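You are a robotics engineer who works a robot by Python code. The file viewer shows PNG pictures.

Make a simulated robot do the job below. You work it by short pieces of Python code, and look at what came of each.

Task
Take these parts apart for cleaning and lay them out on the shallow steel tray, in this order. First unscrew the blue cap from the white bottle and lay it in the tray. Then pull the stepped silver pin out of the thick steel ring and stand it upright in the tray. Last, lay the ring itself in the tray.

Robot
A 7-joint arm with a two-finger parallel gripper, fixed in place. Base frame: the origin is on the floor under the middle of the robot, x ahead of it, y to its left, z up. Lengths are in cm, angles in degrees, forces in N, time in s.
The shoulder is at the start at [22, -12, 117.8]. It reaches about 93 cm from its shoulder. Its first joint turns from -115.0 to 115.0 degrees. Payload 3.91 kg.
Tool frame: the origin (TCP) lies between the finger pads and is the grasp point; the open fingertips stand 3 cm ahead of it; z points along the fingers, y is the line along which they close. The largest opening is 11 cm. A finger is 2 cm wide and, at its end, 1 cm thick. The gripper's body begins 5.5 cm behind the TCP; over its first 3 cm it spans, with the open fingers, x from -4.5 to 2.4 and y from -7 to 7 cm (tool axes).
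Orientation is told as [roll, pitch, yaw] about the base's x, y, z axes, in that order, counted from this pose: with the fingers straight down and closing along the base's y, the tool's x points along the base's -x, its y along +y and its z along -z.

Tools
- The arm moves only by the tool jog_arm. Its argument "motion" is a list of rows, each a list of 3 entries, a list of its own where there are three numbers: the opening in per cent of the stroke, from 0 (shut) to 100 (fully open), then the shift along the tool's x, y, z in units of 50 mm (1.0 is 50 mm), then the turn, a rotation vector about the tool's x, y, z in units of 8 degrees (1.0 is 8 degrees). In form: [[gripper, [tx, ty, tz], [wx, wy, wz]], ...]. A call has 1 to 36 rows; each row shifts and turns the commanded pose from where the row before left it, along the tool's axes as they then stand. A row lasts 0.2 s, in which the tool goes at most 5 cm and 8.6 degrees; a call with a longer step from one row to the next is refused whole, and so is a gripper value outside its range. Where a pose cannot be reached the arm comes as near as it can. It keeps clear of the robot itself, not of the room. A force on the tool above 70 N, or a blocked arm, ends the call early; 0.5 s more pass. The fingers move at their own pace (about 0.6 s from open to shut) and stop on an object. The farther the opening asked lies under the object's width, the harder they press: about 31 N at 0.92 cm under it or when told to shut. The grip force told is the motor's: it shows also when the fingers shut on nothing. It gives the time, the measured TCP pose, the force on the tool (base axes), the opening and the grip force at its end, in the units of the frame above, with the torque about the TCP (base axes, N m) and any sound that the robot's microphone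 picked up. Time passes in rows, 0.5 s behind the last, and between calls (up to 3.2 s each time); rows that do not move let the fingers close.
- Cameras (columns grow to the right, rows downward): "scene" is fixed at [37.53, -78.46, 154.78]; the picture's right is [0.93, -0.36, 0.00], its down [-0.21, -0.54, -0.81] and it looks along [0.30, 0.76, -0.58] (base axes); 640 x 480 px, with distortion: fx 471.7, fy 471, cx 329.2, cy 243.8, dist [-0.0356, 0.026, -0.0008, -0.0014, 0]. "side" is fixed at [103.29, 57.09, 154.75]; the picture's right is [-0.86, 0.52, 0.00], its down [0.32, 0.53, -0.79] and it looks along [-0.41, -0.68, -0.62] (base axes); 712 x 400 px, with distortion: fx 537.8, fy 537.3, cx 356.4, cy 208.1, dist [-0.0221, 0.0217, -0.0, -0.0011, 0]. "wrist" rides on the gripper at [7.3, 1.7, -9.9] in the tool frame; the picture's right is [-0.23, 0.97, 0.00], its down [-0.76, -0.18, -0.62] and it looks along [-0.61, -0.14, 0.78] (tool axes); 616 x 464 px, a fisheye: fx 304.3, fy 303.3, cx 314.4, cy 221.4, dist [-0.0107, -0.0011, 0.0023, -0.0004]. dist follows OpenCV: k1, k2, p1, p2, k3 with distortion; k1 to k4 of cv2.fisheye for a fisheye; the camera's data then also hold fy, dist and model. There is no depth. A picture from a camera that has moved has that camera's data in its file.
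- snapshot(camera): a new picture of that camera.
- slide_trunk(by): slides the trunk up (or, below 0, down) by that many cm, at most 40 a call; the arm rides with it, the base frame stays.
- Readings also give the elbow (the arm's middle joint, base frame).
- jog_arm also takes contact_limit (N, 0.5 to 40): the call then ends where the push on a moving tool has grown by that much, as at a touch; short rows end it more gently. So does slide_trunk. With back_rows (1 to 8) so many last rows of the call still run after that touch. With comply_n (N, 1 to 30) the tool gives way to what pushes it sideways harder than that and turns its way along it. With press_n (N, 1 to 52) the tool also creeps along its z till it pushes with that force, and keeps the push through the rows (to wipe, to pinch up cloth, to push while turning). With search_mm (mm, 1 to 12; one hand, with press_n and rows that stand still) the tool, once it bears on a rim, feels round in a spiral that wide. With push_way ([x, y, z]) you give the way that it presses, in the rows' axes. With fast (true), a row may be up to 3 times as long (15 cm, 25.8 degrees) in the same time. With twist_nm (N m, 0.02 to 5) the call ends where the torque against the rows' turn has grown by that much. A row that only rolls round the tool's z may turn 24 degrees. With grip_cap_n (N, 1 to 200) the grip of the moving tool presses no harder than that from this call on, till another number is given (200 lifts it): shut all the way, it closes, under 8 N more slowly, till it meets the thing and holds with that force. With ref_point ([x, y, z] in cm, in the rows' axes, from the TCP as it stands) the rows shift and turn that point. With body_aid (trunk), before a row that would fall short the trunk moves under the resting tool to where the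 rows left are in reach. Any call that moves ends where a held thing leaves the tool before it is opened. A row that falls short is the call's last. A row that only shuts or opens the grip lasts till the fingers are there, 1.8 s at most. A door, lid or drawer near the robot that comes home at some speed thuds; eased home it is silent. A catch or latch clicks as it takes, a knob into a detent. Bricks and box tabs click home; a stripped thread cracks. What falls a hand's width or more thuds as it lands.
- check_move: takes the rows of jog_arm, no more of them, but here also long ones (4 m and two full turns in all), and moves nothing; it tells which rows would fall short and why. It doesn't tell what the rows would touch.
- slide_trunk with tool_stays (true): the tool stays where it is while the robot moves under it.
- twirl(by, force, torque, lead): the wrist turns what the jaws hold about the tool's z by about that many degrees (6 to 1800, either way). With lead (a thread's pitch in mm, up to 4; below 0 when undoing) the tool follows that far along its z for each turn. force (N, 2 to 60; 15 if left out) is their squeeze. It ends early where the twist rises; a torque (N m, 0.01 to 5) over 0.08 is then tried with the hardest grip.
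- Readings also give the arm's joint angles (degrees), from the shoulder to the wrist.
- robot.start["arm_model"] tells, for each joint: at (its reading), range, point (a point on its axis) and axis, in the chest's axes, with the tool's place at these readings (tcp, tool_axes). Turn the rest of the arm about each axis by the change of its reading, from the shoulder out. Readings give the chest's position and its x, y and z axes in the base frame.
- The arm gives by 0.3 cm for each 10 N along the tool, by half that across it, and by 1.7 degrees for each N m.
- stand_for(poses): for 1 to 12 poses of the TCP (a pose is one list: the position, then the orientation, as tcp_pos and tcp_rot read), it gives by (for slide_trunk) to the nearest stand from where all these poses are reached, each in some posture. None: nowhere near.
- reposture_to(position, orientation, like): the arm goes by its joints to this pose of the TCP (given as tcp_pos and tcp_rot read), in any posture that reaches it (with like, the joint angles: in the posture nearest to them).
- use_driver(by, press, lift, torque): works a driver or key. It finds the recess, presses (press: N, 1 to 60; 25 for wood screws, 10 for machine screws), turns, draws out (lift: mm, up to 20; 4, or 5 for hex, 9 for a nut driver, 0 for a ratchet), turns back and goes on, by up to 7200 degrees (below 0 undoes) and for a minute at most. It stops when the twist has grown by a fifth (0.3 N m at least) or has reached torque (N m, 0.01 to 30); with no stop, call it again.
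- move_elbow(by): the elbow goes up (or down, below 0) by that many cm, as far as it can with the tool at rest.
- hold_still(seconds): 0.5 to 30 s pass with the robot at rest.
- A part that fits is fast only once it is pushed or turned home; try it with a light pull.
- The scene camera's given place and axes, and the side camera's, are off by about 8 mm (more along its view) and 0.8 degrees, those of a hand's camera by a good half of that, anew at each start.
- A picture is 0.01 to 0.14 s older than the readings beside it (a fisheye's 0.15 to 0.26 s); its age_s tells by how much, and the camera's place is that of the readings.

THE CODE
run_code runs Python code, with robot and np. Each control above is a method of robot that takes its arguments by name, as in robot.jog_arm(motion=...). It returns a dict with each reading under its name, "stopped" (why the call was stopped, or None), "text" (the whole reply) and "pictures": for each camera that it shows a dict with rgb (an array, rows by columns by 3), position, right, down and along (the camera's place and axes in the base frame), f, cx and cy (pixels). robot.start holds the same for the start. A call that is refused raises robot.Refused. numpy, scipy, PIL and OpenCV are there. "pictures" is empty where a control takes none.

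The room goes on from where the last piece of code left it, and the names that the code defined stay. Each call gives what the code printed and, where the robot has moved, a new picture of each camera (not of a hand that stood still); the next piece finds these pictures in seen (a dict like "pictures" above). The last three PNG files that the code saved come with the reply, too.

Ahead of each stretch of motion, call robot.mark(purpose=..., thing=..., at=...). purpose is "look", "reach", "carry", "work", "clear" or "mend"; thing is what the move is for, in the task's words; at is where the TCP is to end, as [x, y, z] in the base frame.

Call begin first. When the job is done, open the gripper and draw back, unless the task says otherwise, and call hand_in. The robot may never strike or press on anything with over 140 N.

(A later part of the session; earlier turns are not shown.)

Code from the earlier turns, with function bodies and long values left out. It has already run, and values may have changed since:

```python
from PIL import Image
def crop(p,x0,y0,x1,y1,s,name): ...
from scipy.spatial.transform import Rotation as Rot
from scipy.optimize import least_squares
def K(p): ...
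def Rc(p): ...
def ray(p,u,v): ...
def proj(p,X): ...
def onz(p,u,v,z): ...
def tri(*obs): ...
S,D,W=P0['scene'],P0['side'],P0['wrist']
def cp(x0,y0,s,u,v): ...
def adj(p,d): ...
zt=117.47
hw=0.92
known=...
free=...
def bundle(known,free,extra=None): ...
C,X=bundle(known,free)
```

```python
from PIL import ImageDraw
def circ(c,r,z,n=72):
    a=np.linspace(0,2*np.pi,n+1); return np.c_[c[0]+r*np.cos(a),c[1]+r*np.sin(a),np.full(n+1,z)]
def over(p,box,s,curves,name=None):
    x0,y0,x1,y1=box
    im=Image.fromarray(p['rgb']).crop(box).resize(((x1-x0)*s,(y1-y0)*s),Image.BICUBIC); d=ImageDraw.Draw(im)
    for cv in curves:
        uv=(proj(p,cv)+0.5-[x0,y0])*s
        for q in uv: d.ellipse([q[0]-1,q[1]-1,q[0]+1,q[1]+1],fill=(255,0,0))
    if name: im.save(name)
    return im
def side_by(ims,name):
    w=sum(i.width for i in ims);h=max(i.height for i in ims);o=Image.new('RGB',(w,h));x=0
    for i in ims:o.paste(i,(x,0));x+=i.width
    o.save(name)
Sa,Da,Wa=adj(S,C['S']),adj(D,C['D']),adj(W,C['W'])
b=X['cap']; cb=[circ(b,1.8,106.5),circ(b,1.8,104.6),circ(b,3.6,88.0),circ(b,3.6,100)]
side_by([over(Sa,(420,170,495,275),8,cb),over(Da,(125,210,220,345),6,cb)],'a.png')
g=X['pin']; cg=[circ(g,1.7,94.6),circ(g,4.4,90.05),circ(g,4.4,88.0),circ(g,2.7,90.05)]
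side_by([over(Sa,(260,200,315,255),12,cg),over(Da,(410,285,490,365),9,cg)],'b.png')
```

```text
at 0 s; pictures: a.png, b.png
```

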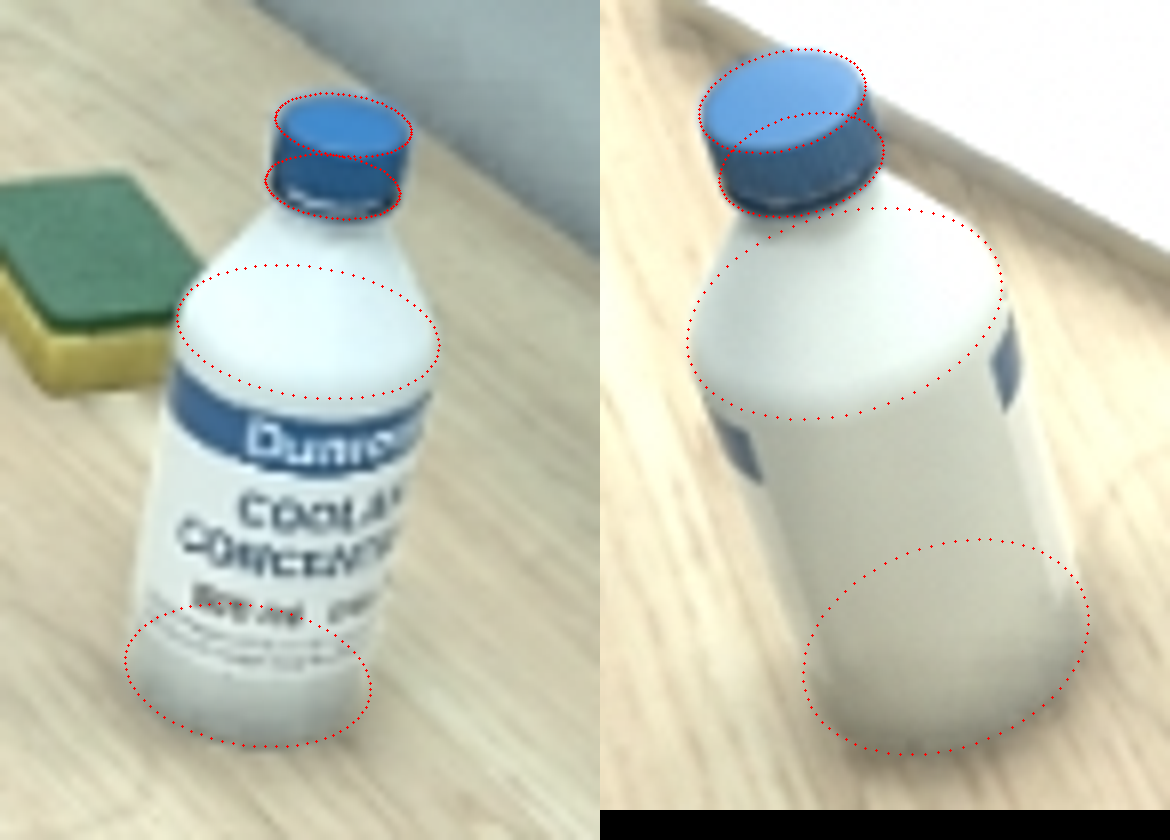

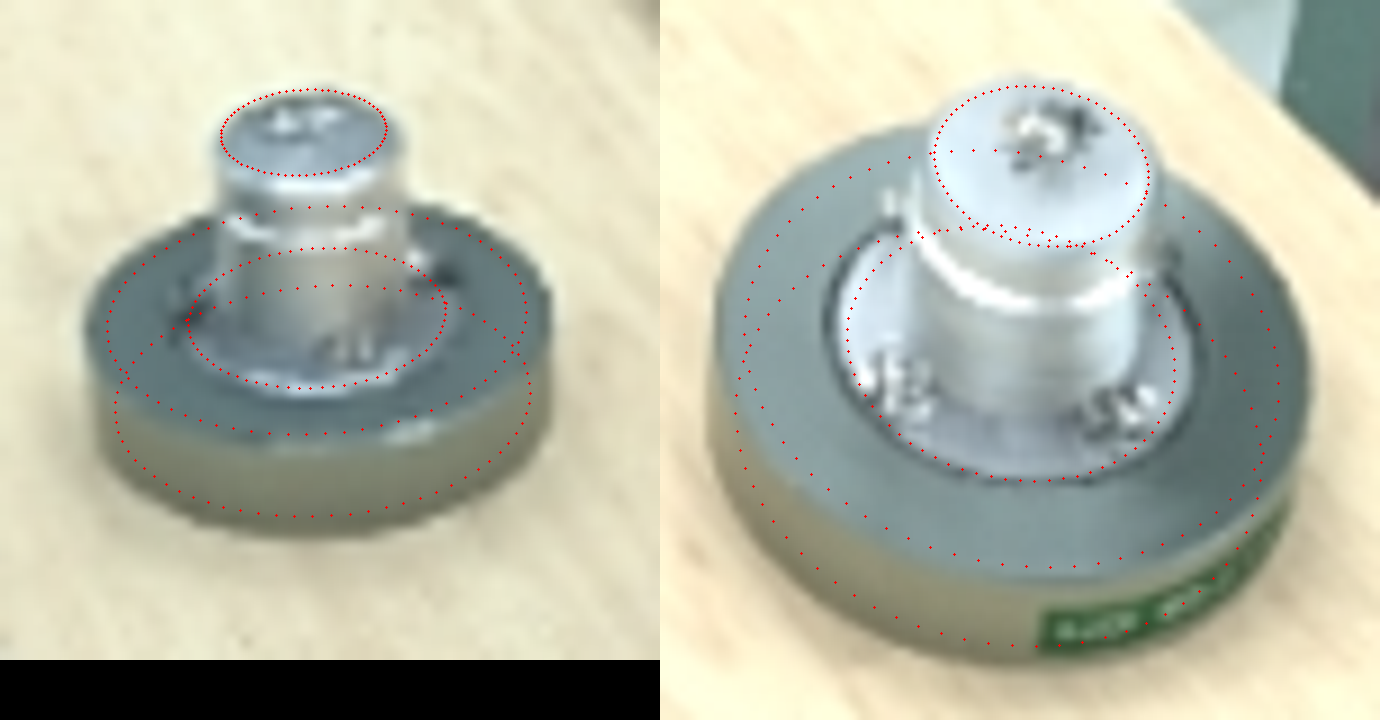

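```python
from scipy.spatial.transform import Slerp
R0=np.diag([-1.,1,-1])
def Rm(rpy): return Rot.from_euler('xyz',rpy,degrees=True).as_matrix()@R0
def rpy(R): return Rot.from_matrix(R@R0.T).as_euler('xyz',degrees=True)
def Rz(a): return Rot.from_euler('z',a,degrees=True).as_matrix()
cmd=[np.array([48.0,4.92,120.47]),Rm([0,0,0])]
def rows_of(poses,start=None):
    p,R=start or cmd; rows=[]
    for g,q,Q in poses:
        rows.append([float(g),[float(v) for v in R.T@(np.array(q)-p)/5],[float(v) for v in np.degrees(Rot.from_matrix(R.T@Q).as_rotvec())/8]]); p,R=np.array(q,float),Q
    return rows
capc=np.array([97.4,-5.7,105.7])
def gpose(c,tilt,yaw,ahead=2.0):
    R=Rm([0,-tilt,yaw]); return np.array(c)-ahead*R[:,2],R
for tilt in (25,30,35):
  for h in (45,60,70):
    ps=[(60,*gpose(capc,tilt,5+y)) for y in np.linspace(-h,h,9)]
    print(tilt,h,robot.check_move(motion=rows_of(ps))['text'][:400])
for x in (90,91,92,93,94):
    print(x,robot.check_move(motion=rows_of([(60,[x,-6,97.5],Rm([0,0,0]))]))['text'][:300])
```

```text
25 45 every row is in reach
25 60 every row is in reach
25 70 would fall short: row 1, 9 (row 1: the arm is stretched; short by 1.1 cm and 1.0 degrees; no clear posture reaches the last pose from here; it does with the tool turned by [-7.0, -26.0, -13.0] degrees about the base axes; with body_aid the robot looks for a place from which the rows are in reach)
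30 45 every row is in reach
30 60 every row is in reach
30 70 would fall short: row 1 (row 1: the arm is stretched; short by 0.6 cm and 1.0 degrees; the last pose is in reach with the trunk moved by 5.0 cm; with body_aid the robot looks for a place from which the rows are in reach)
35 45 every row is in reach
35 60 every row is in reach
35 70 every row is in reach
90 every row is in reach
91 every row is in reach
92 every row is in reach
93 every row is in reach
94 every row is in reach
at 0 s; pictures: scene, wrist, side
```

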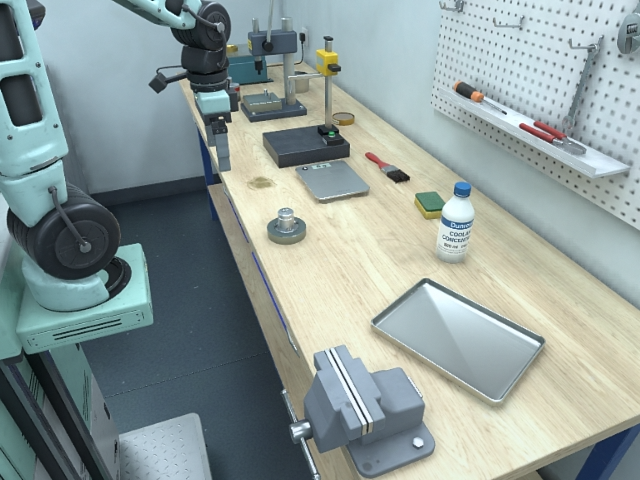

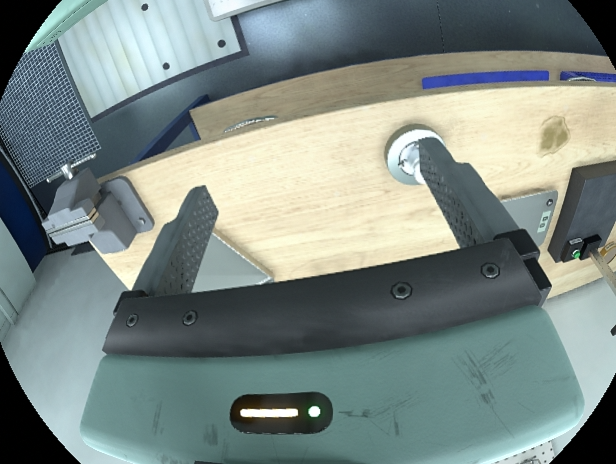

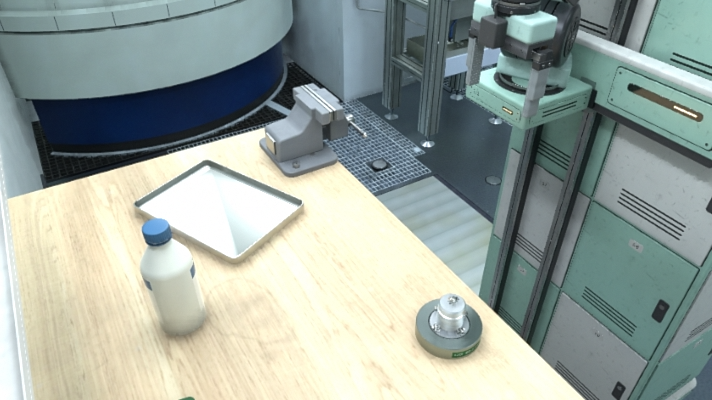

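```python
from scipy.ndimage import gaussian_filter1d
grip=[100.0]; LOG=[]
def plan(wps,v=4.2,w=7.5,rnd=2.0,ramp=3):
    """wps: list of (grip,pos,R); flowing path from cmd"""
    G=[grip[0]]+[x[0] for x in wps];Pp=[cmd[0]]+[np.array(x[1],float) for x in wps];Rs=[cmd[1]]+[x[2] for x in wps]
    L=[max(np.linalg.norm(Pp[i+1]-Pp[i])/v,np.degrees(Rot.from_matrix(Rs[i].T@Rs[i+1]).magnitude())/w,1e-3) for i in range(len(wps))]
    s=np.r_[0,np.cumsum(L)];T=s[-1];N=801;u=np.linspace(0,T,N)
    Pd=np.array([np.interp(u,s,np.array(Pp)[:,k]) for k in range(3)]).T
    if len(wps)>1 and rnd>0:
        ext=np.r_[2*Pd[0]-Pd[:0:-1],Pd,2*Pd[-1]-Pd[-2::-1]]
        Pd=gaussian_filter1d(ext,min(rnd/v/T*(N-1),N/5),axis=0)[N-1:2*N-1]
    n=1
    while True:
        sp=np.array([min(1,(i+1)/(ramp+1),(n-i)/(ramp+1)) for i in range(n)])
        if sp.sum()>=T: break
        n+=1
    t=np.clip(np.cumsum(sp)/sp.sum()*T,0,T); sl=Slerp(s,Rot.from_matrix(Rs))
    return [(np.interp(a,s,G),np.array([np.interp(a,u,Pd[:,k]) for k in range(3)]),sl(a).as_matrix()) for a in t]
def show(r):
    print(r['text'].replace('\n',' | ').split('| trunk travel')[0], '| stopped:',r['stopped'])
    for l in r['text'].split('\n'):
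        if l.split(':')[0] not in ('time','tcp_pos','tcp_rot','wrist_force','moment','grip_width','grip_force','joint angles','elbow','trunk travel left (down, up)','chest position','chest axes'): print('   >>',l)
def run(poses,quiet=False,**kw):
    r=robot.jog_arm(motion=rows_of(poses),**kw)
    grip[0]=poses[-1][0]
    if r['stopped'] or 'press_n' in kw or 'comply_n' in kw: cmd[:]=[np.array(r['tcp_pos'],float),Rm(r['tcp_rot'])]
    else: cmd[:]=[np.array(poses[-1][1],float),poses[-1][2]]
    LOG.append(r)
    if not quiet: show(r); print('   cmd',cmd[0].round(2),rpy(cmd[1]).round(1))
    return r
capc=np.array([97.4,-5.7,105.65])
p,R=gpose(capc,30,-50,6.0)
ps=plan([(55,p+[-4,0.5,3.5],R),(55,p,R)])
print(len(ps),robot.check_move(motion=rows_of(ps))['text'])
robot.mark(purpose='reach',thing='blue cap',at=[float(v) for v in gpose(capc,30,-50,2.2)[0]])
r=run(ps)
```

```text
15 every row is in reach
time: 3.5 | tcp_pos: [95.45, -3.45, 110.97] | tcp_rot: [0.0, -30.0, -50.2] | wrist_force: [-1.0, 0.4, -0.3] | moment: [0.01, -0.01, -0.01] | grip_width: 6.21 | grip_force: 0.1 | joint angles: [-18.1, 60.5, -12.0, 44.2, -18.1, 62.9, 70.0] | elbow: [55.9, -1.78, 133.3] | joints allow a turn about the tool's z of: [110.0, -250.0]  | stopped: None
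   >> joints allow a turn about the tool's z of: [110.0, -250.0]
   cmd [ 95.47  -3.4  110.85] [  0. -30. -50.]
at 4 s; pictures: scene, wrist, side
```

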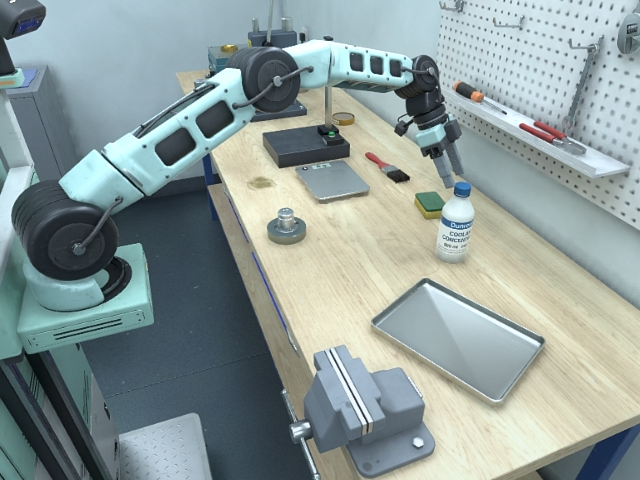

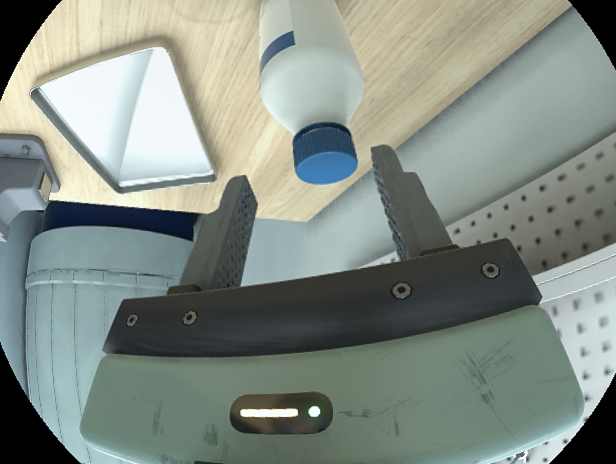

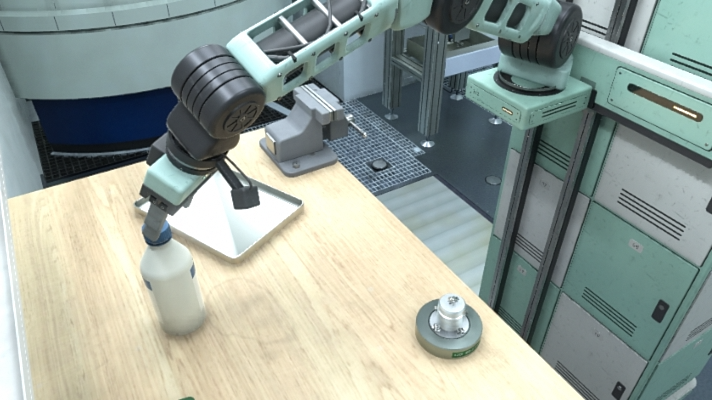

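```python
P1=dict(seen); r1=r
def finger_pts(r,dense=True):
    p=np.array(r['tcp_pos']);R=Rm(r['tcp_rot']);w=r['grip_width']/2;o=[]
    for s in(1,-1):
        c=[[-hw,s*w,3],[hw,s*w,3],[hw,s*(w+.95),3],[-hw,s*(w+.95),3],[-hw,s*w,3]]
        pts=np.concatenate([np.linspace(c[i],c[i+1],6) for i in range(4)])
        o.append(p+pts@R.T)
    return o
f=finger_pts(r1)
over(adj(P1['scene'],C['S']),(425,140,485,205),14,cb[:2]+f,'a.png')
over(adj(P1['side'],C['D']),(125,185,195,260),12,cb[:2]+f,'b.png')
over(adj(P1['wrist'],C['W']),(215,70,415,230),6,cb+f,'c.png')
```

```text
at 4 s; pictures: a.png, b.png, c.png
```

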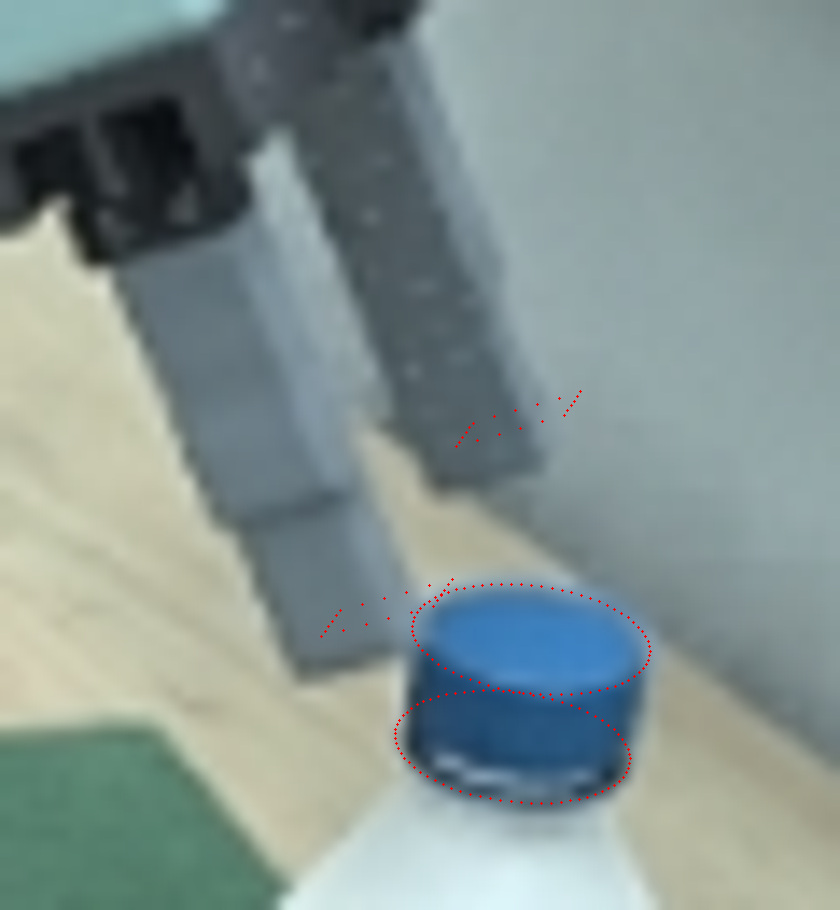

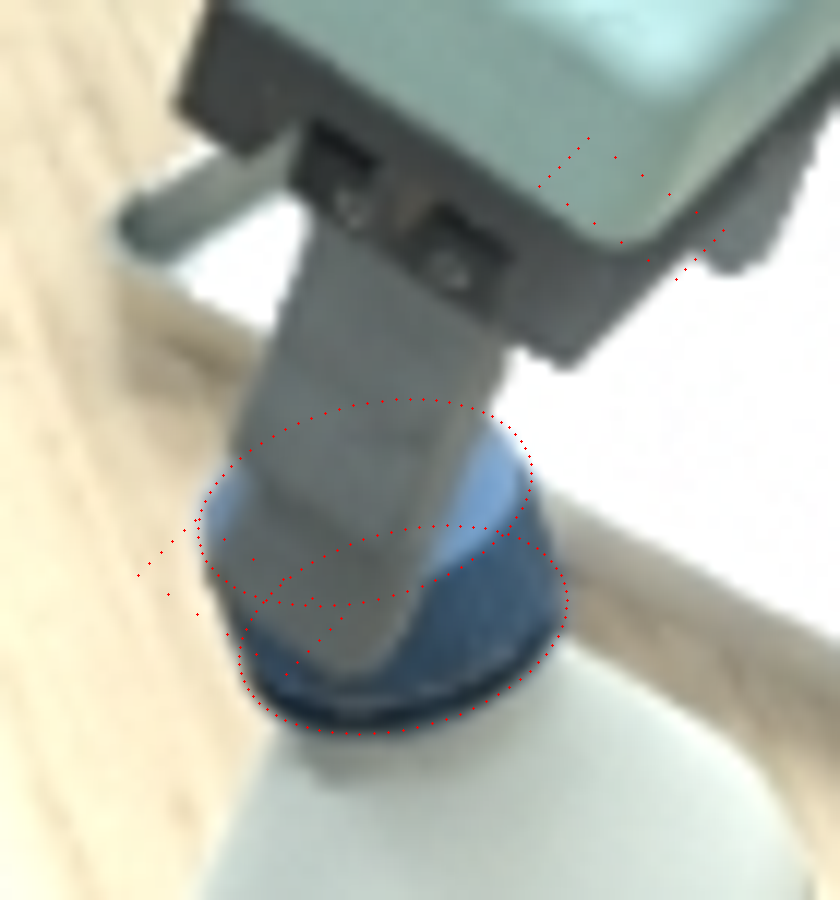

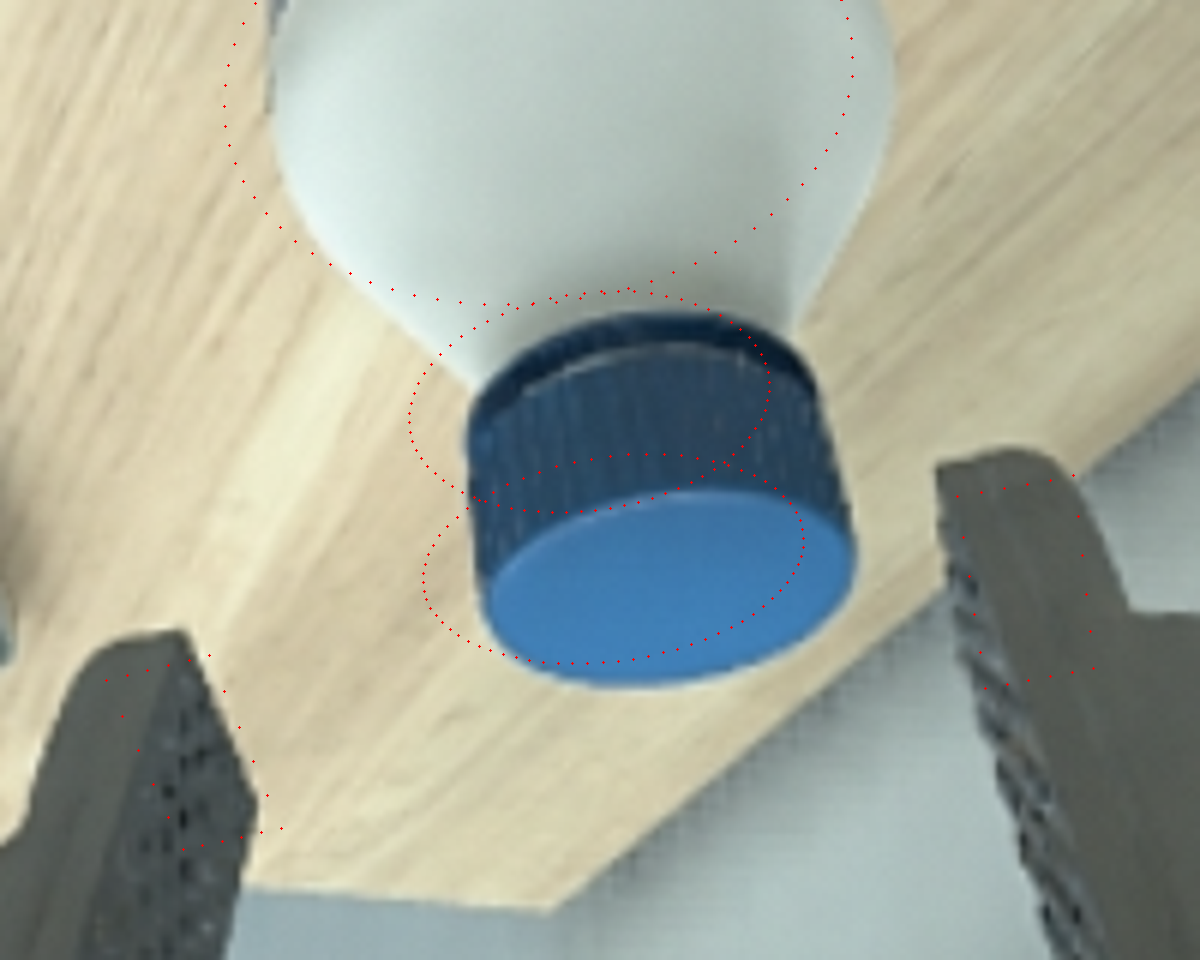

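```python
def intool(p,r):
    R=Rm(r['tcp_rot']);return R.T@(p['position']-np.array(r['tcp_pos'])),Rc(p)@R
for p,rr in((W,robot.start),(P1['wrist'],r1)):
    a,b_=intool(p,rr);print(a.round(3),b_.round(4).tolist())
print(r1['text'])
print(r1['pictures'].keys())
if 'wrist' in r1['pictures']: print(intool(r1['pictures']['wrist'],r1))
crop(P1['wrist'],15,30,235,205,5,'a.png')
crop(P1['scene'],425,140,485,205,14,'b.png')
```

```text
[ 7.32  1.79 -9.95] [[-0.2267, 0.974, 0.0002], [-0.7618, -0.1771, -0.6232], [-0.6069, -0.1414, 0.7821]]
[ 7.448  1.612 -9.716] [[-0.2265, 0.9739, 0.0003], [-0.7628, -0.1771, -0.6218], [-0.6057, -0.1411, 0.7831]]
time: 3.5
tcp_pos: [95.45, -3.45, 110.97]
tcp_rot: [0.0, -30.0, -50.2]
wrist_force: [-1.0, 0.4, -0.3]
moment: [0.01, -0.01, -0.01]
grip_width: 6.21
grip_force: 0.1
joint angles: [-18.1, 60.5, -12.0, 44.2, -18.1, 62.9, 70.0]
elbow: [55.9, -1.78, 133.3]
joints allow a turn about the tool's z of: [110.0, -250.0]
trunk travel left (down, up): [-75.3, 23.7]
chest position: [22.09, -0.1, 117.73]
chest axes: [[1.0, 0.0, -0.0013], [0.0, 1.0, 0.0003], [0.0013, -0.0003, 1.0]]
dict_keys([])
at 4 s; pictures: a.png, b.png
```

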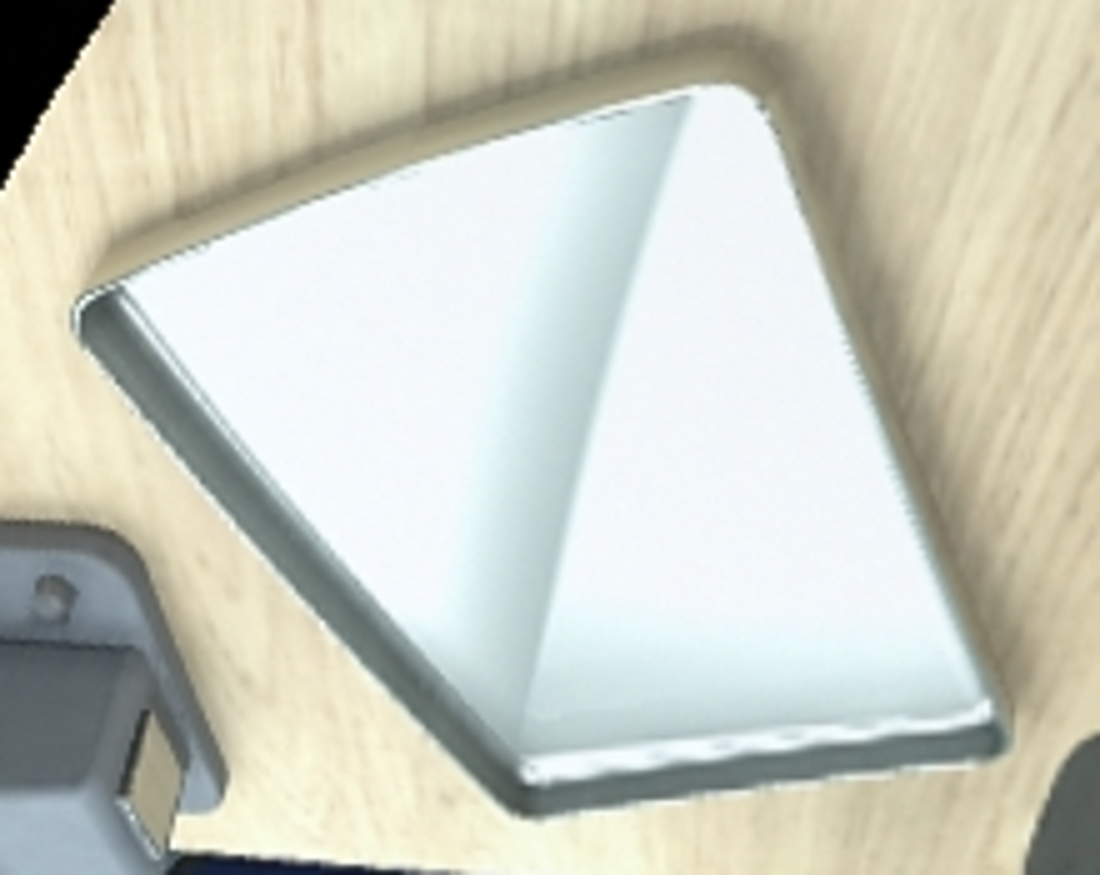

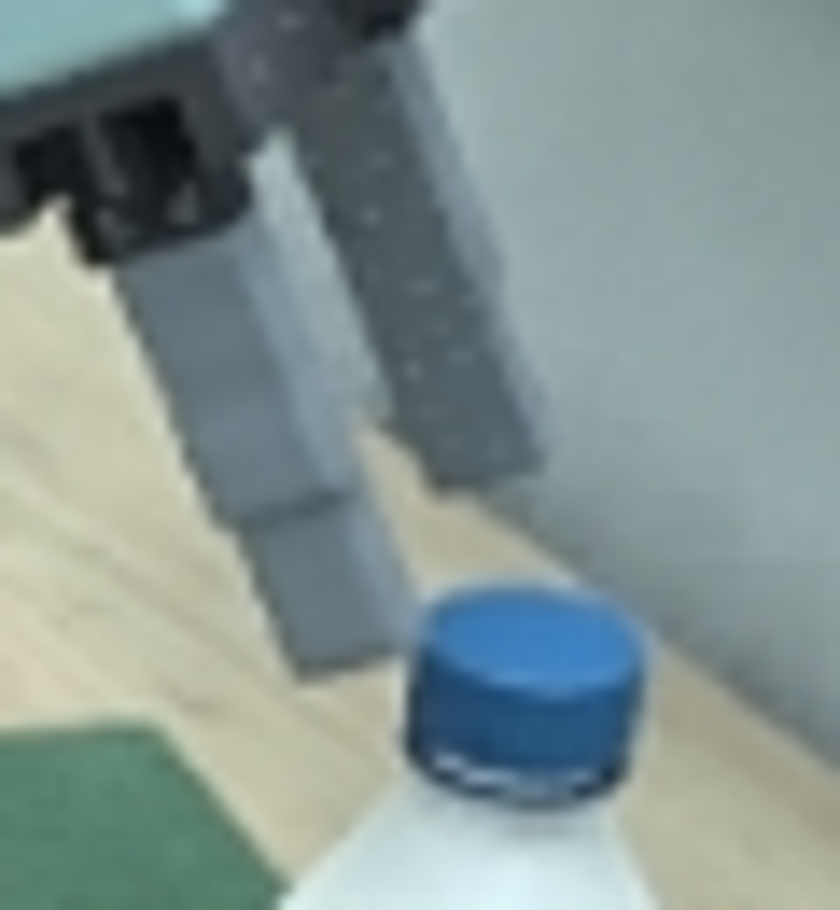

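```python
sn=robot.snapshot(camera='wrist'); print(sn['text']); print(sn['pictures']['wrist']['position'],P1['wrist']['position'])
camT=np.array([7.3,1.7,-9.9]); camR=intool(W,robot.start)[1]
def toolpose(p):
    R=Rc(p).T@camR; U,_,V=np.linalg.svd(R);R=U@V
    return p['position']-R@camT,R
print(toolpose(W)[0],toolpose(P1['wrist'])[0],rpy(toolpose(P1['wrist'])[1]))
```

```text
taken
[ 89.45   6.27 115.66] [ 89.45   6.27 115.66]
[ 47.98   5.01 120.52] [ 95.35761889  -3.46995115 110.71799729] [ 8.50222953e-03 -2.99077989e+01 -5.01866737e+01]
at 4 s; pictures: none, as the robot has not moved
```

```python
def wcam(p,pos,R):
    q=dict(p);q['position']=np.array(pos)+R@camT;q['right'],q['down'],q['along']=camR@R.T;return q
T1=(np.array([95.43,-3.44,110.85]),Rm([0,-29.95,-50.15])); T0=(np.array([48,4.97,120.5]),Rm([0,0,0]))
W0=wcam(W,*T0);W1=wcam(P1['wrist'],*T1)
def tp(T,x,y,z=3): return T[0]+T[1]@np.array([x,y,z])
hw=0.9;w1=3.08
known=[('S',S,cp(185,80,9,310,822),tp(T0,hw,-6.35)),('S',S,cp(185,80,9,412,812),tp(T0,-hw,-6.35)),('S',S,cp(185,80,9,210,598),tp(T0,hw,5.5)),
('D',D,cp(455,10,7,500,757),tp(T0,-hw,6.3)),('D',D,cp(455,10,7,570,735),tp(T0,hw,6.3)),('D',D,cp(455,10,7,105,530),tp(T0,-hw,-5.5)),('D',D,cp(455,10,7,167,512),tp(T0,hw,-5.5)),
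('W',W0,cp(100,110,3,955,90),tp(T0,hw,5.5)),('W',W0,cp(100,110,3,960,185),tp(T0,-hw,5.5)),('W',W0,cp(100,110,3,317,227),tp(T0,hw,-5.5)),('W',W0,cp(100,110,3,355,308),tp(T0,-hw,-5.5)),
('S',S,cp(425,140,14,435,493),tp(T1,hw,w1)),('S',S,cp(425,140,14,540,470),tp(T1,-hw,w1)),('S',S,cp(425,140,14,302,682),tp(T1,hw,-w1-.8)),
('D',D,cp(125,185,12,285,645),tp(T1,0,w1+.8)),
('W',W1,cp(215,70,6,936,466),tp(T1,hw,w1)),('W',W1,cp(215,70,6,185,630),tp(T1,hw,-w1)),('W',W1,cp(215,70,6,260,800),tp(T1,-hw,-w1))]
fr={n:[(k,(W0 if k=='W' else p),uv) for k,p,uv in v] for n,v in free.items()}
fr['cap']+= [('W',W1,cp(215,70,6,671,597))]
fr['c1']+=[('W',W1,cp(15,30,5,748,90))];fr['c2']+=[('W',W1,cp(15,30,5,75,312))];fr['c3']+=[('W',W1,cp(15,30,5,525,817))];fr['c4']+=[('W',W1,cp(15,30,5,1005,755))]
fr['bolt']+=[('W',W1,cp(15,30,5,50,601))]
C,X=bundle(known,fr)
b=X['cap']; cb=[circ(b,1.75,b[2]),circ(b,1.75,b[2]-1.65),circ(b,3.55,b[2]-18.5),circ(b,3.55,b[2]-6.5)]
def fpts(T,w):
    o=[]
    for s in(1,-1):
        c=[[-hw,s*w,3],[hw,s*w,3],[hw,s*(w+.9),3],[-hw,s*(w+.9),3],[-hw,s*w,3]]
        o.append(T[0]+np.concatenate([np.linspace(c[i],c[i+1],6) for i in range(4)])@T[1].T)
    return o
f=fpts(T1,w1)
side_by([over(adj(P1['scene'],C['S']),(425,150,485,270),8,cb+f),over(adj(P1['side'],C['D']),(125,190,215,345),6,cb+f)],'a.png')
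over(adj(W1,C['W']),(215,0,415,230),5,cb+f,'c.png')
```

```text
rms 0.7844330720636371 max 3.7664053327385516 103
S [ 0.32  0.04 -1.46 -0.23 -0.21  0.07]
D [ 0.09 -0.02  1.43  0.34  0.44 -0.05]
W [ 0.09 -0.1  -0.36  0.77 -0.26 -0.38]
cap [ 97.98  -5.45 107.03] [0.08 0.11 0.09]
pin [64.08 17.86 94.62] [0.1  0.1  0.15]
ringtop [64.07 17.88 89.97] [0.09 0.1  0.14]
va [ 55.78 -33.   100.32] [0.1  0.13 0.14]
vb [ 55.75 -47.14 100.33] [0.12 0.15 0.14]
vh [ 48.34 -32.39  92.56] [0.11 0.13 0.16]
vh2 [ 48.39 -47.66  92.7 ] [0.13 0.16 0.21]
bolt [ 64.89 -33.28  90.  ] [0.12 0.18 0.19]
c1 [ 86.63 -12.9   89.61] [0.08 0.1  0.13]
c2 [ 69.48 -20.79  89.77] [0.11 0.12 0.12]
c3 [ 80.92 -45.26  89.83] [0.12 0.15 0.14]
c4 [ 98.02 -37.2   89.86] [0.11 0.15 0.13]
at 4 s; pictures: a.png, c.png
```

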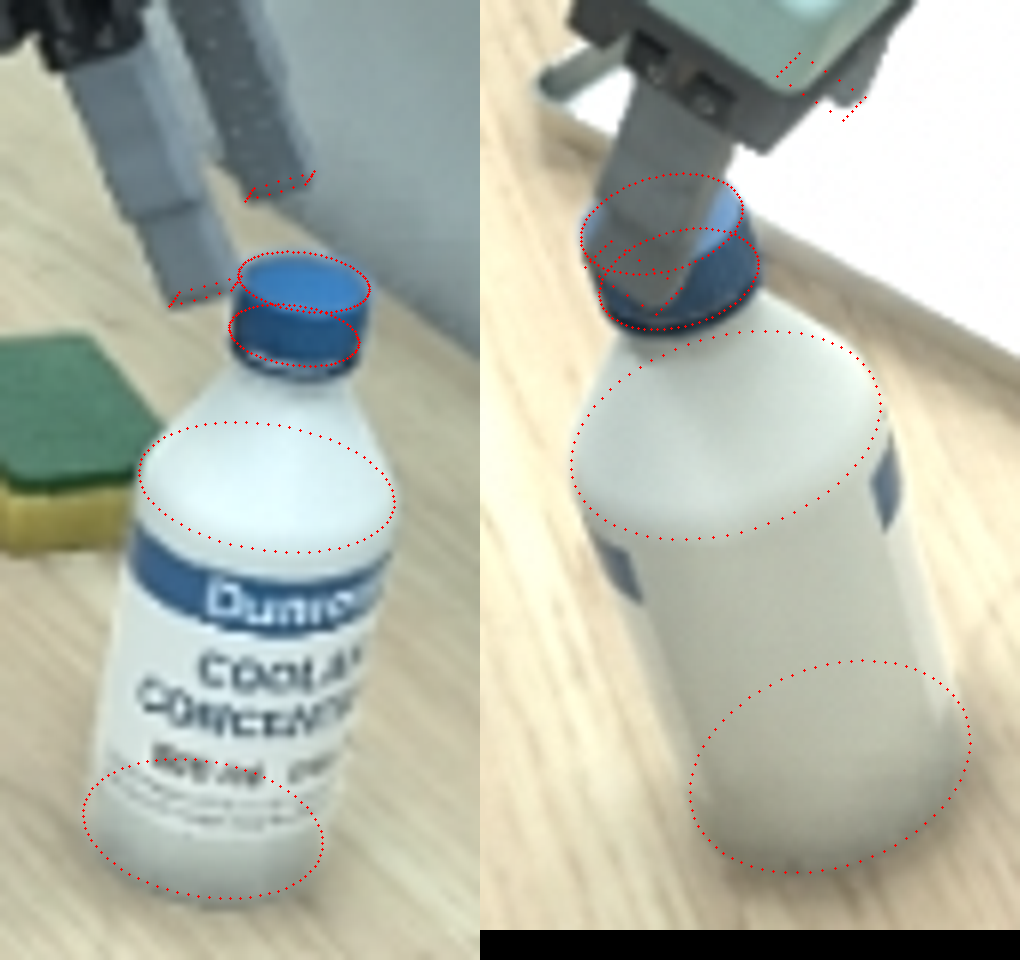

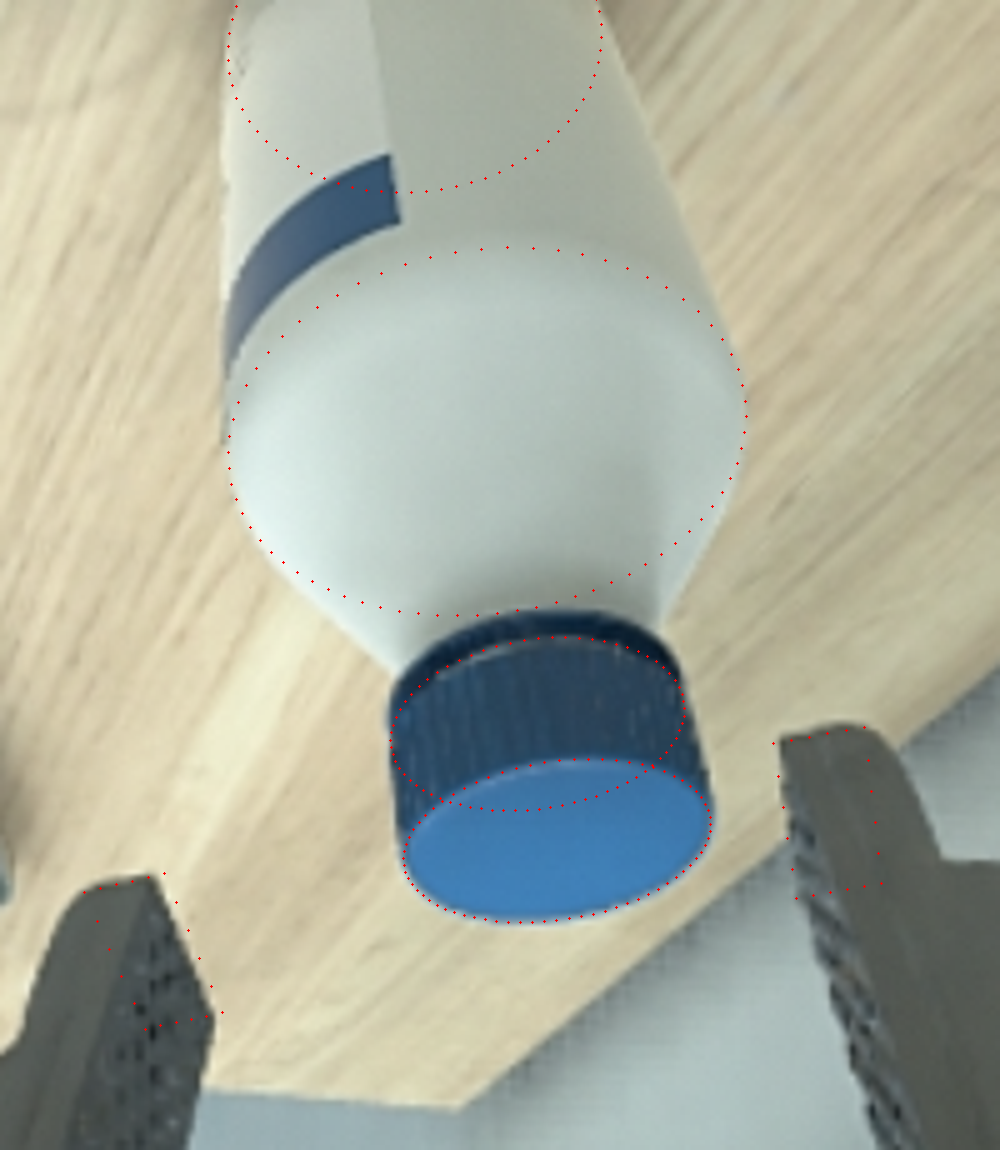

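```python
capc=np.array([97.97,-5.45,106.2]); AH=2.15
p,R=gpose(capc,30,-50,AH)
ps=plan([(48,p,R)],v=1.6,ramp=2)
print(robot.check_move(motion=rows_of(ps+[(0,*gpose(capc,30,y,AH)) for y in np.linspace(-50,60,12)]))['text'])
ps+= [(48,p,R),(0,p,R),(0,p,R),(0,p,R)]
robot.mark(purpose='reach',thing='blue cap',at=[float(v) for v in p])
r=run(ps)
```

```text
every row is in reach
time: 6.7 | tcp_pos: [96.95, -4.69, 108.06] | tcp_rot: [0.0, -30.1, -50.0] | wrist_force: [1.7, -0.3, -1.8] | mean force: [0.04, 0.14, 0.06] | moment: [0.05, -0.04, -0.02] | grip_width: 3.44 | grip_force: 31.3 | joint angles: [-16.3, 65.7, -11.9, 38.4, -17.6, 63.0, 69.0] | elbow: [57.28, -2.36, 129.99] | joints allow a turn about the tool's z of: [110.0, -250.0]  | stopped: None
   >> mean force: [0.04, 0.14, 0.06]
   >> joints allow a turn about the tool's z of: [110.0, -250.0]
   cmd [ 97.28  -4.63 108.06] [  0. -30. -50.]
at 7 s; pictures: scene, wrist, side
```

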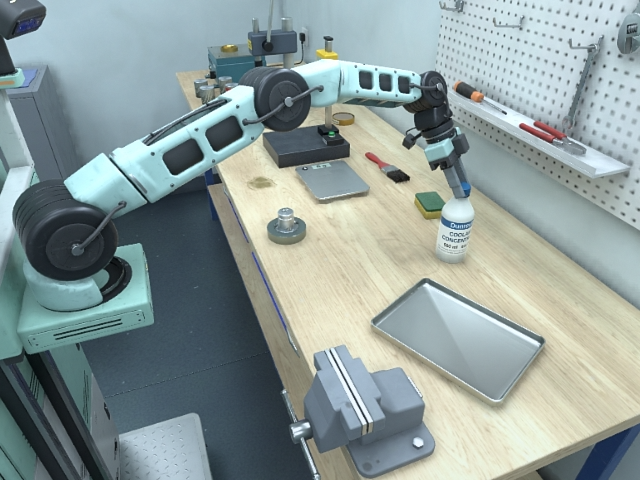

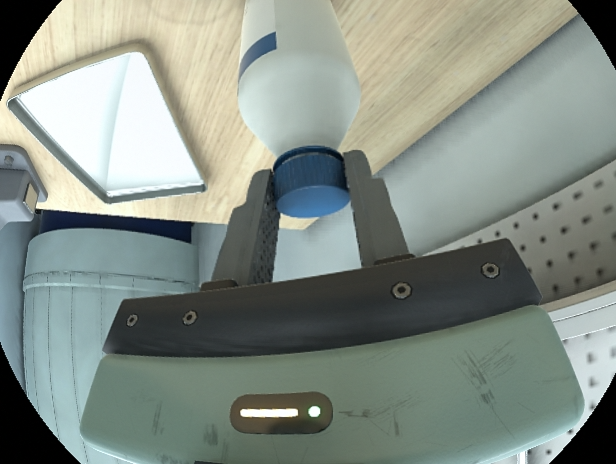

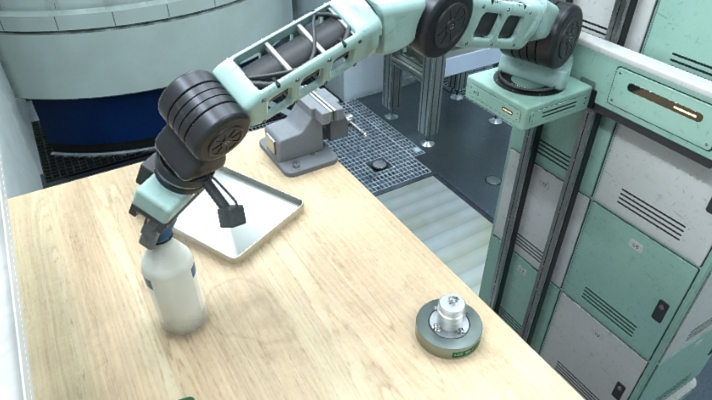

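```python
P2=dict(seen); T2=(cmd[0].copy(),cmd[1].copy())
print(toolpose(P2['wrist'])[0],rpy(toolpose(P2['wrist'])[1]))
f=fpts(T2,1.75)
side_by([over(adj(P2['scene'],C['S']),(425,150,485,270),8,cb+f),over(adj(P2['side'],C['D']),(125,190,215,345),6,cb+f)],'a.png')
over(adj(wcam(P2['wrist'],*T2),C['W']),(215,0,415,230),5,cb+f,'c.png')
```

```text
[ 97.16740314  -4.73339936 107.91293033] [  0.18740633 -30.10845863 -50.16721043]
at 7 s; pictures: a.png, c.png
```

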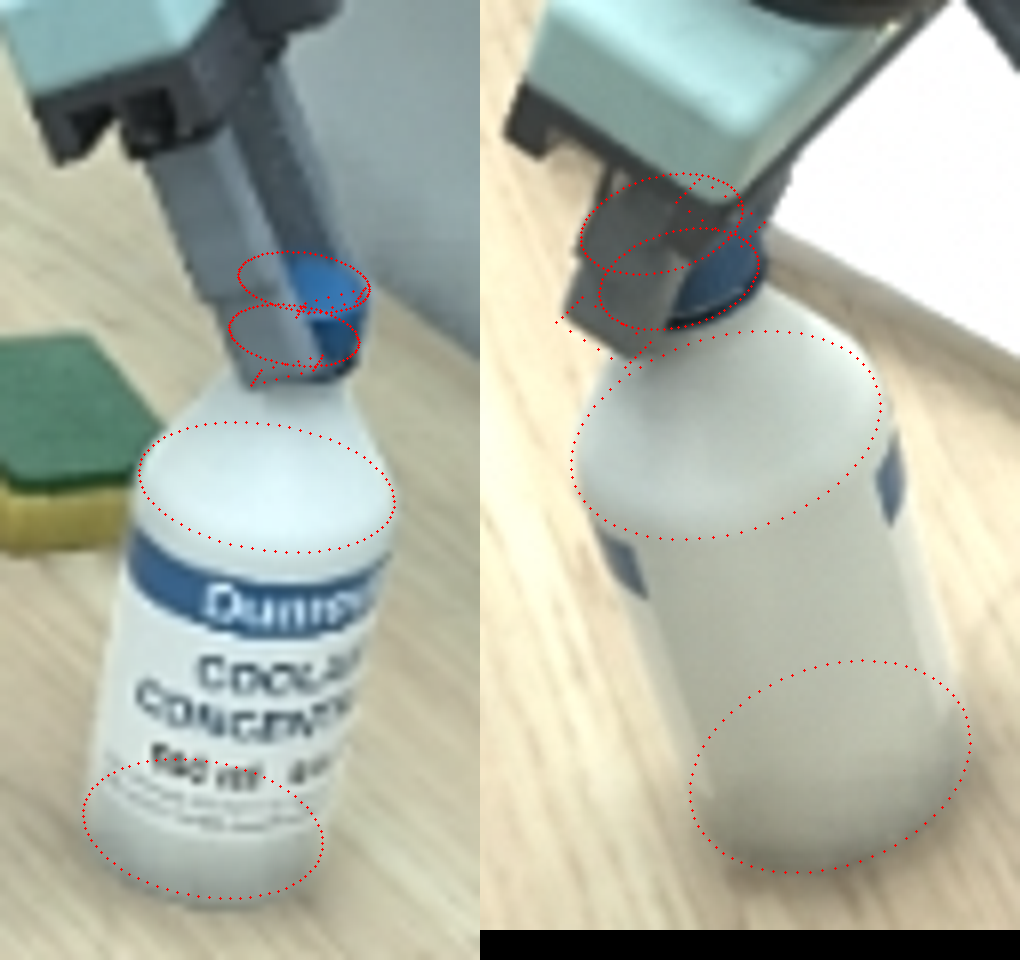

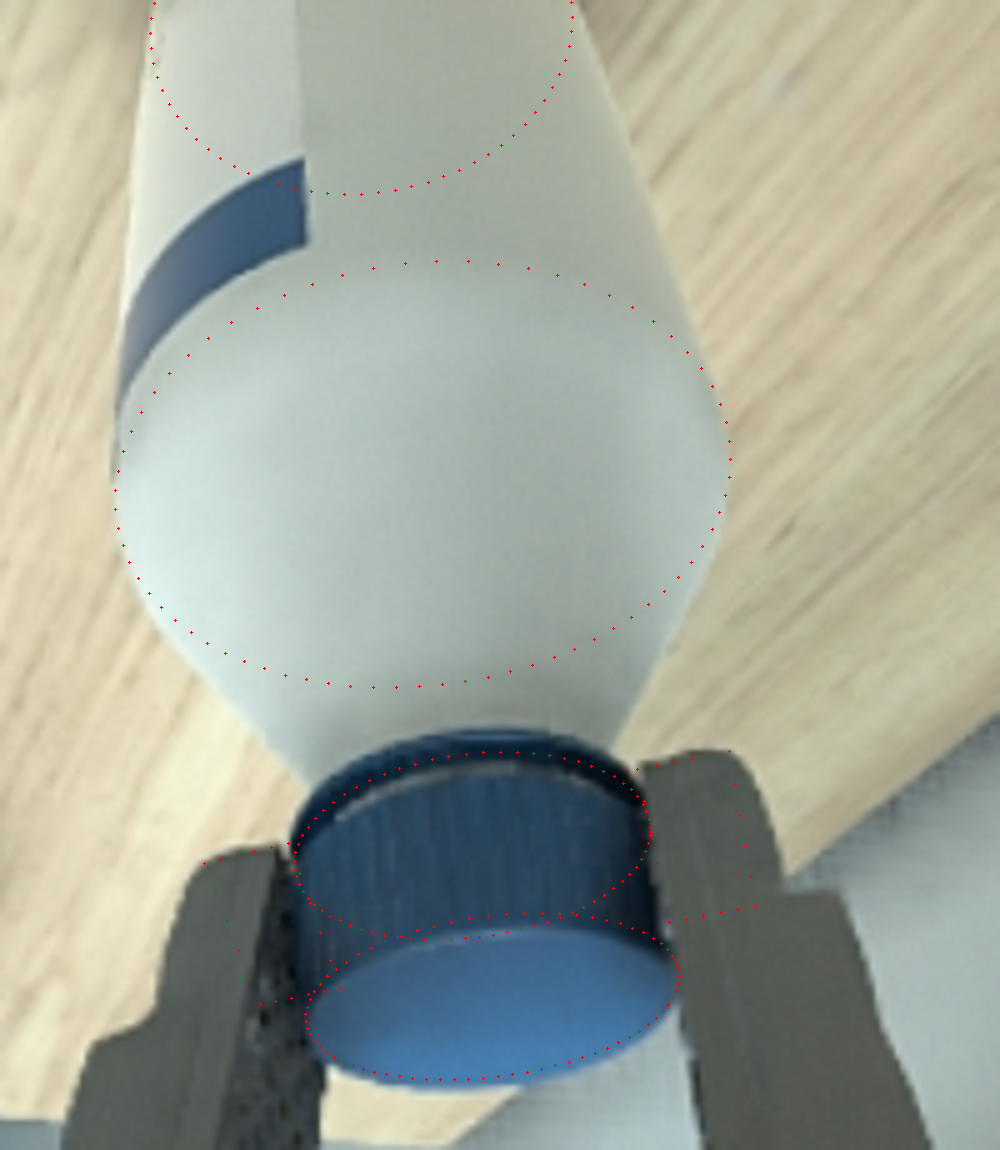

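```python
def ppose(c,yaw,F,tilt=30):
    p,R=gpose(c,tilt,yaw,AH); f=R.T@np.array([0,0,-F])
    return p+R@(f*np.array([.015,.015,.03])), R@Rot.from_rotvec([0,np.radians(1.7*f[0]*AH/100),0]).as_matrix()
robot.mark(purpose='work',thing='blue cap',at=[float(v) for v in gpose(capc,30,60,AH)[0]])
r=run([(0,*ppose(capc,-50,F)) for F in (8,16,24,30,30,30,30)])
```

```text
time: 8.2 | tcp_pos: [97.0, -4.74, 108.07] | tcp_rot: [0.0, -29.8, -50.0] | wrist_force: [-1.2, 0.2, 10.7] | mean force: [-1.17, 0.89, 11.19] | moment: [-0.2, 0.08, -0.01] | grip_width: 3.44 | grip_force: 31.2 | joint angles: [-16.0, 66.2, -11.6, 37.4, -17.4, 63.6, 68.6] | elbow: [57.16, -2.42, 129.52] | joints allow a turn about the tool's z of: [110.0, -250.0]  | stopped: None
   >> mean force: [-1.17, 0.89, 11.19]
   >> joints allow a turn about the tool's z of: [110.0, -250.0]
   cmd [ 97.4   -4.78 107.27] [  0.  -29.5 -50. ]
at 8 s; pictures: scene, wrist, side
```

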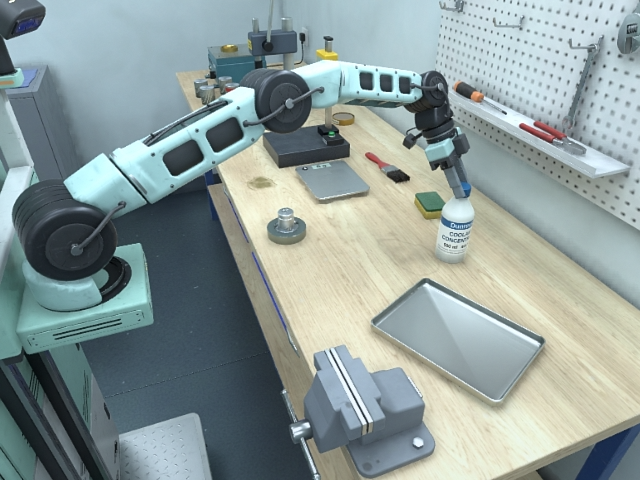

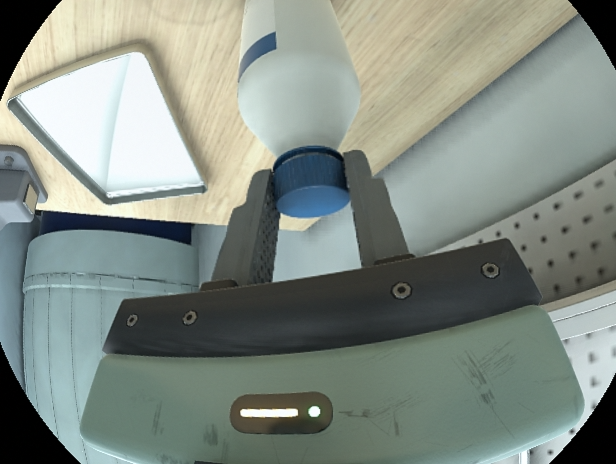

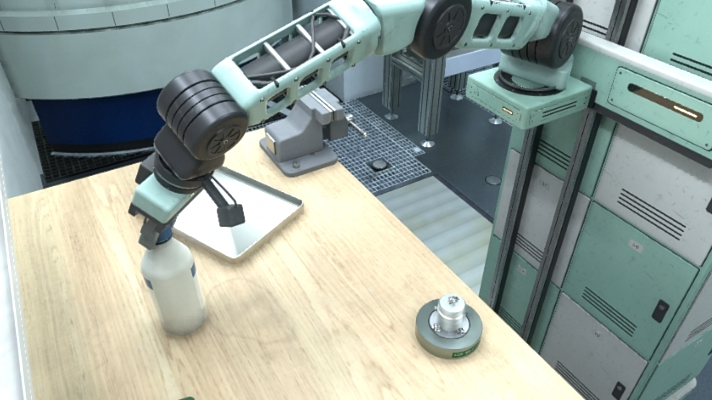

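```python
def cop(r,zb=88.4):
    F=np.array(r.get('mean force',r['wrist_force']));M=np.array(r['moment']);t=np.array(r['tcp_pos']);rz=(zb-t[2])/100
    return (t[:2]+100*np.array([(rz*F[0]-M[1])/F[2],(M[0]+rz*F[1])/F[2]])).round(2)
def dpose(yaw,dz,off=(0,0),tilt=30):
    return gpose(capc+[off[0],off[1],-dz],tilt,yaw,AH)
r=run([(0,*dpose(-50,d,tilt=29.6)) for d in (1.2,1.6,1.9,2.1,2.1,2.1,2.1)]); print(cop(r))
```

```text
time: 9.7 | tcp_pos: [96.93, -4.53, 108.14] | tcp_rot: [0.4, -30.4, -50.2] | wrist_force: [-1.3, 0.6, 29.1] | mean force: [-1.48, 0.16, 29.63] | moment: [-0.25, 0.1, -0.06] | grip_width: 3.44 | grip_force: 30.9 | joint angles: [-16.4, 65.9, -12.0, 38.3, -17.7, 62.5, 69.3] | elbow: [57.24, -2.56, 129.99] | joints allow a turn about the tool's z of: [110.0, -250.0]  | stopped: None
   >> mean force: [-1.48, 0.16, 29.63]
   >> joints allow a turn about the tool's z of: [110.0, -250.0]
   cmd [ 97.29  -4.64 105.97] [  0.  -29.6 -50. ]
[97.58 -5.48]
at 10 s; pictures: scene, wrist, side
```

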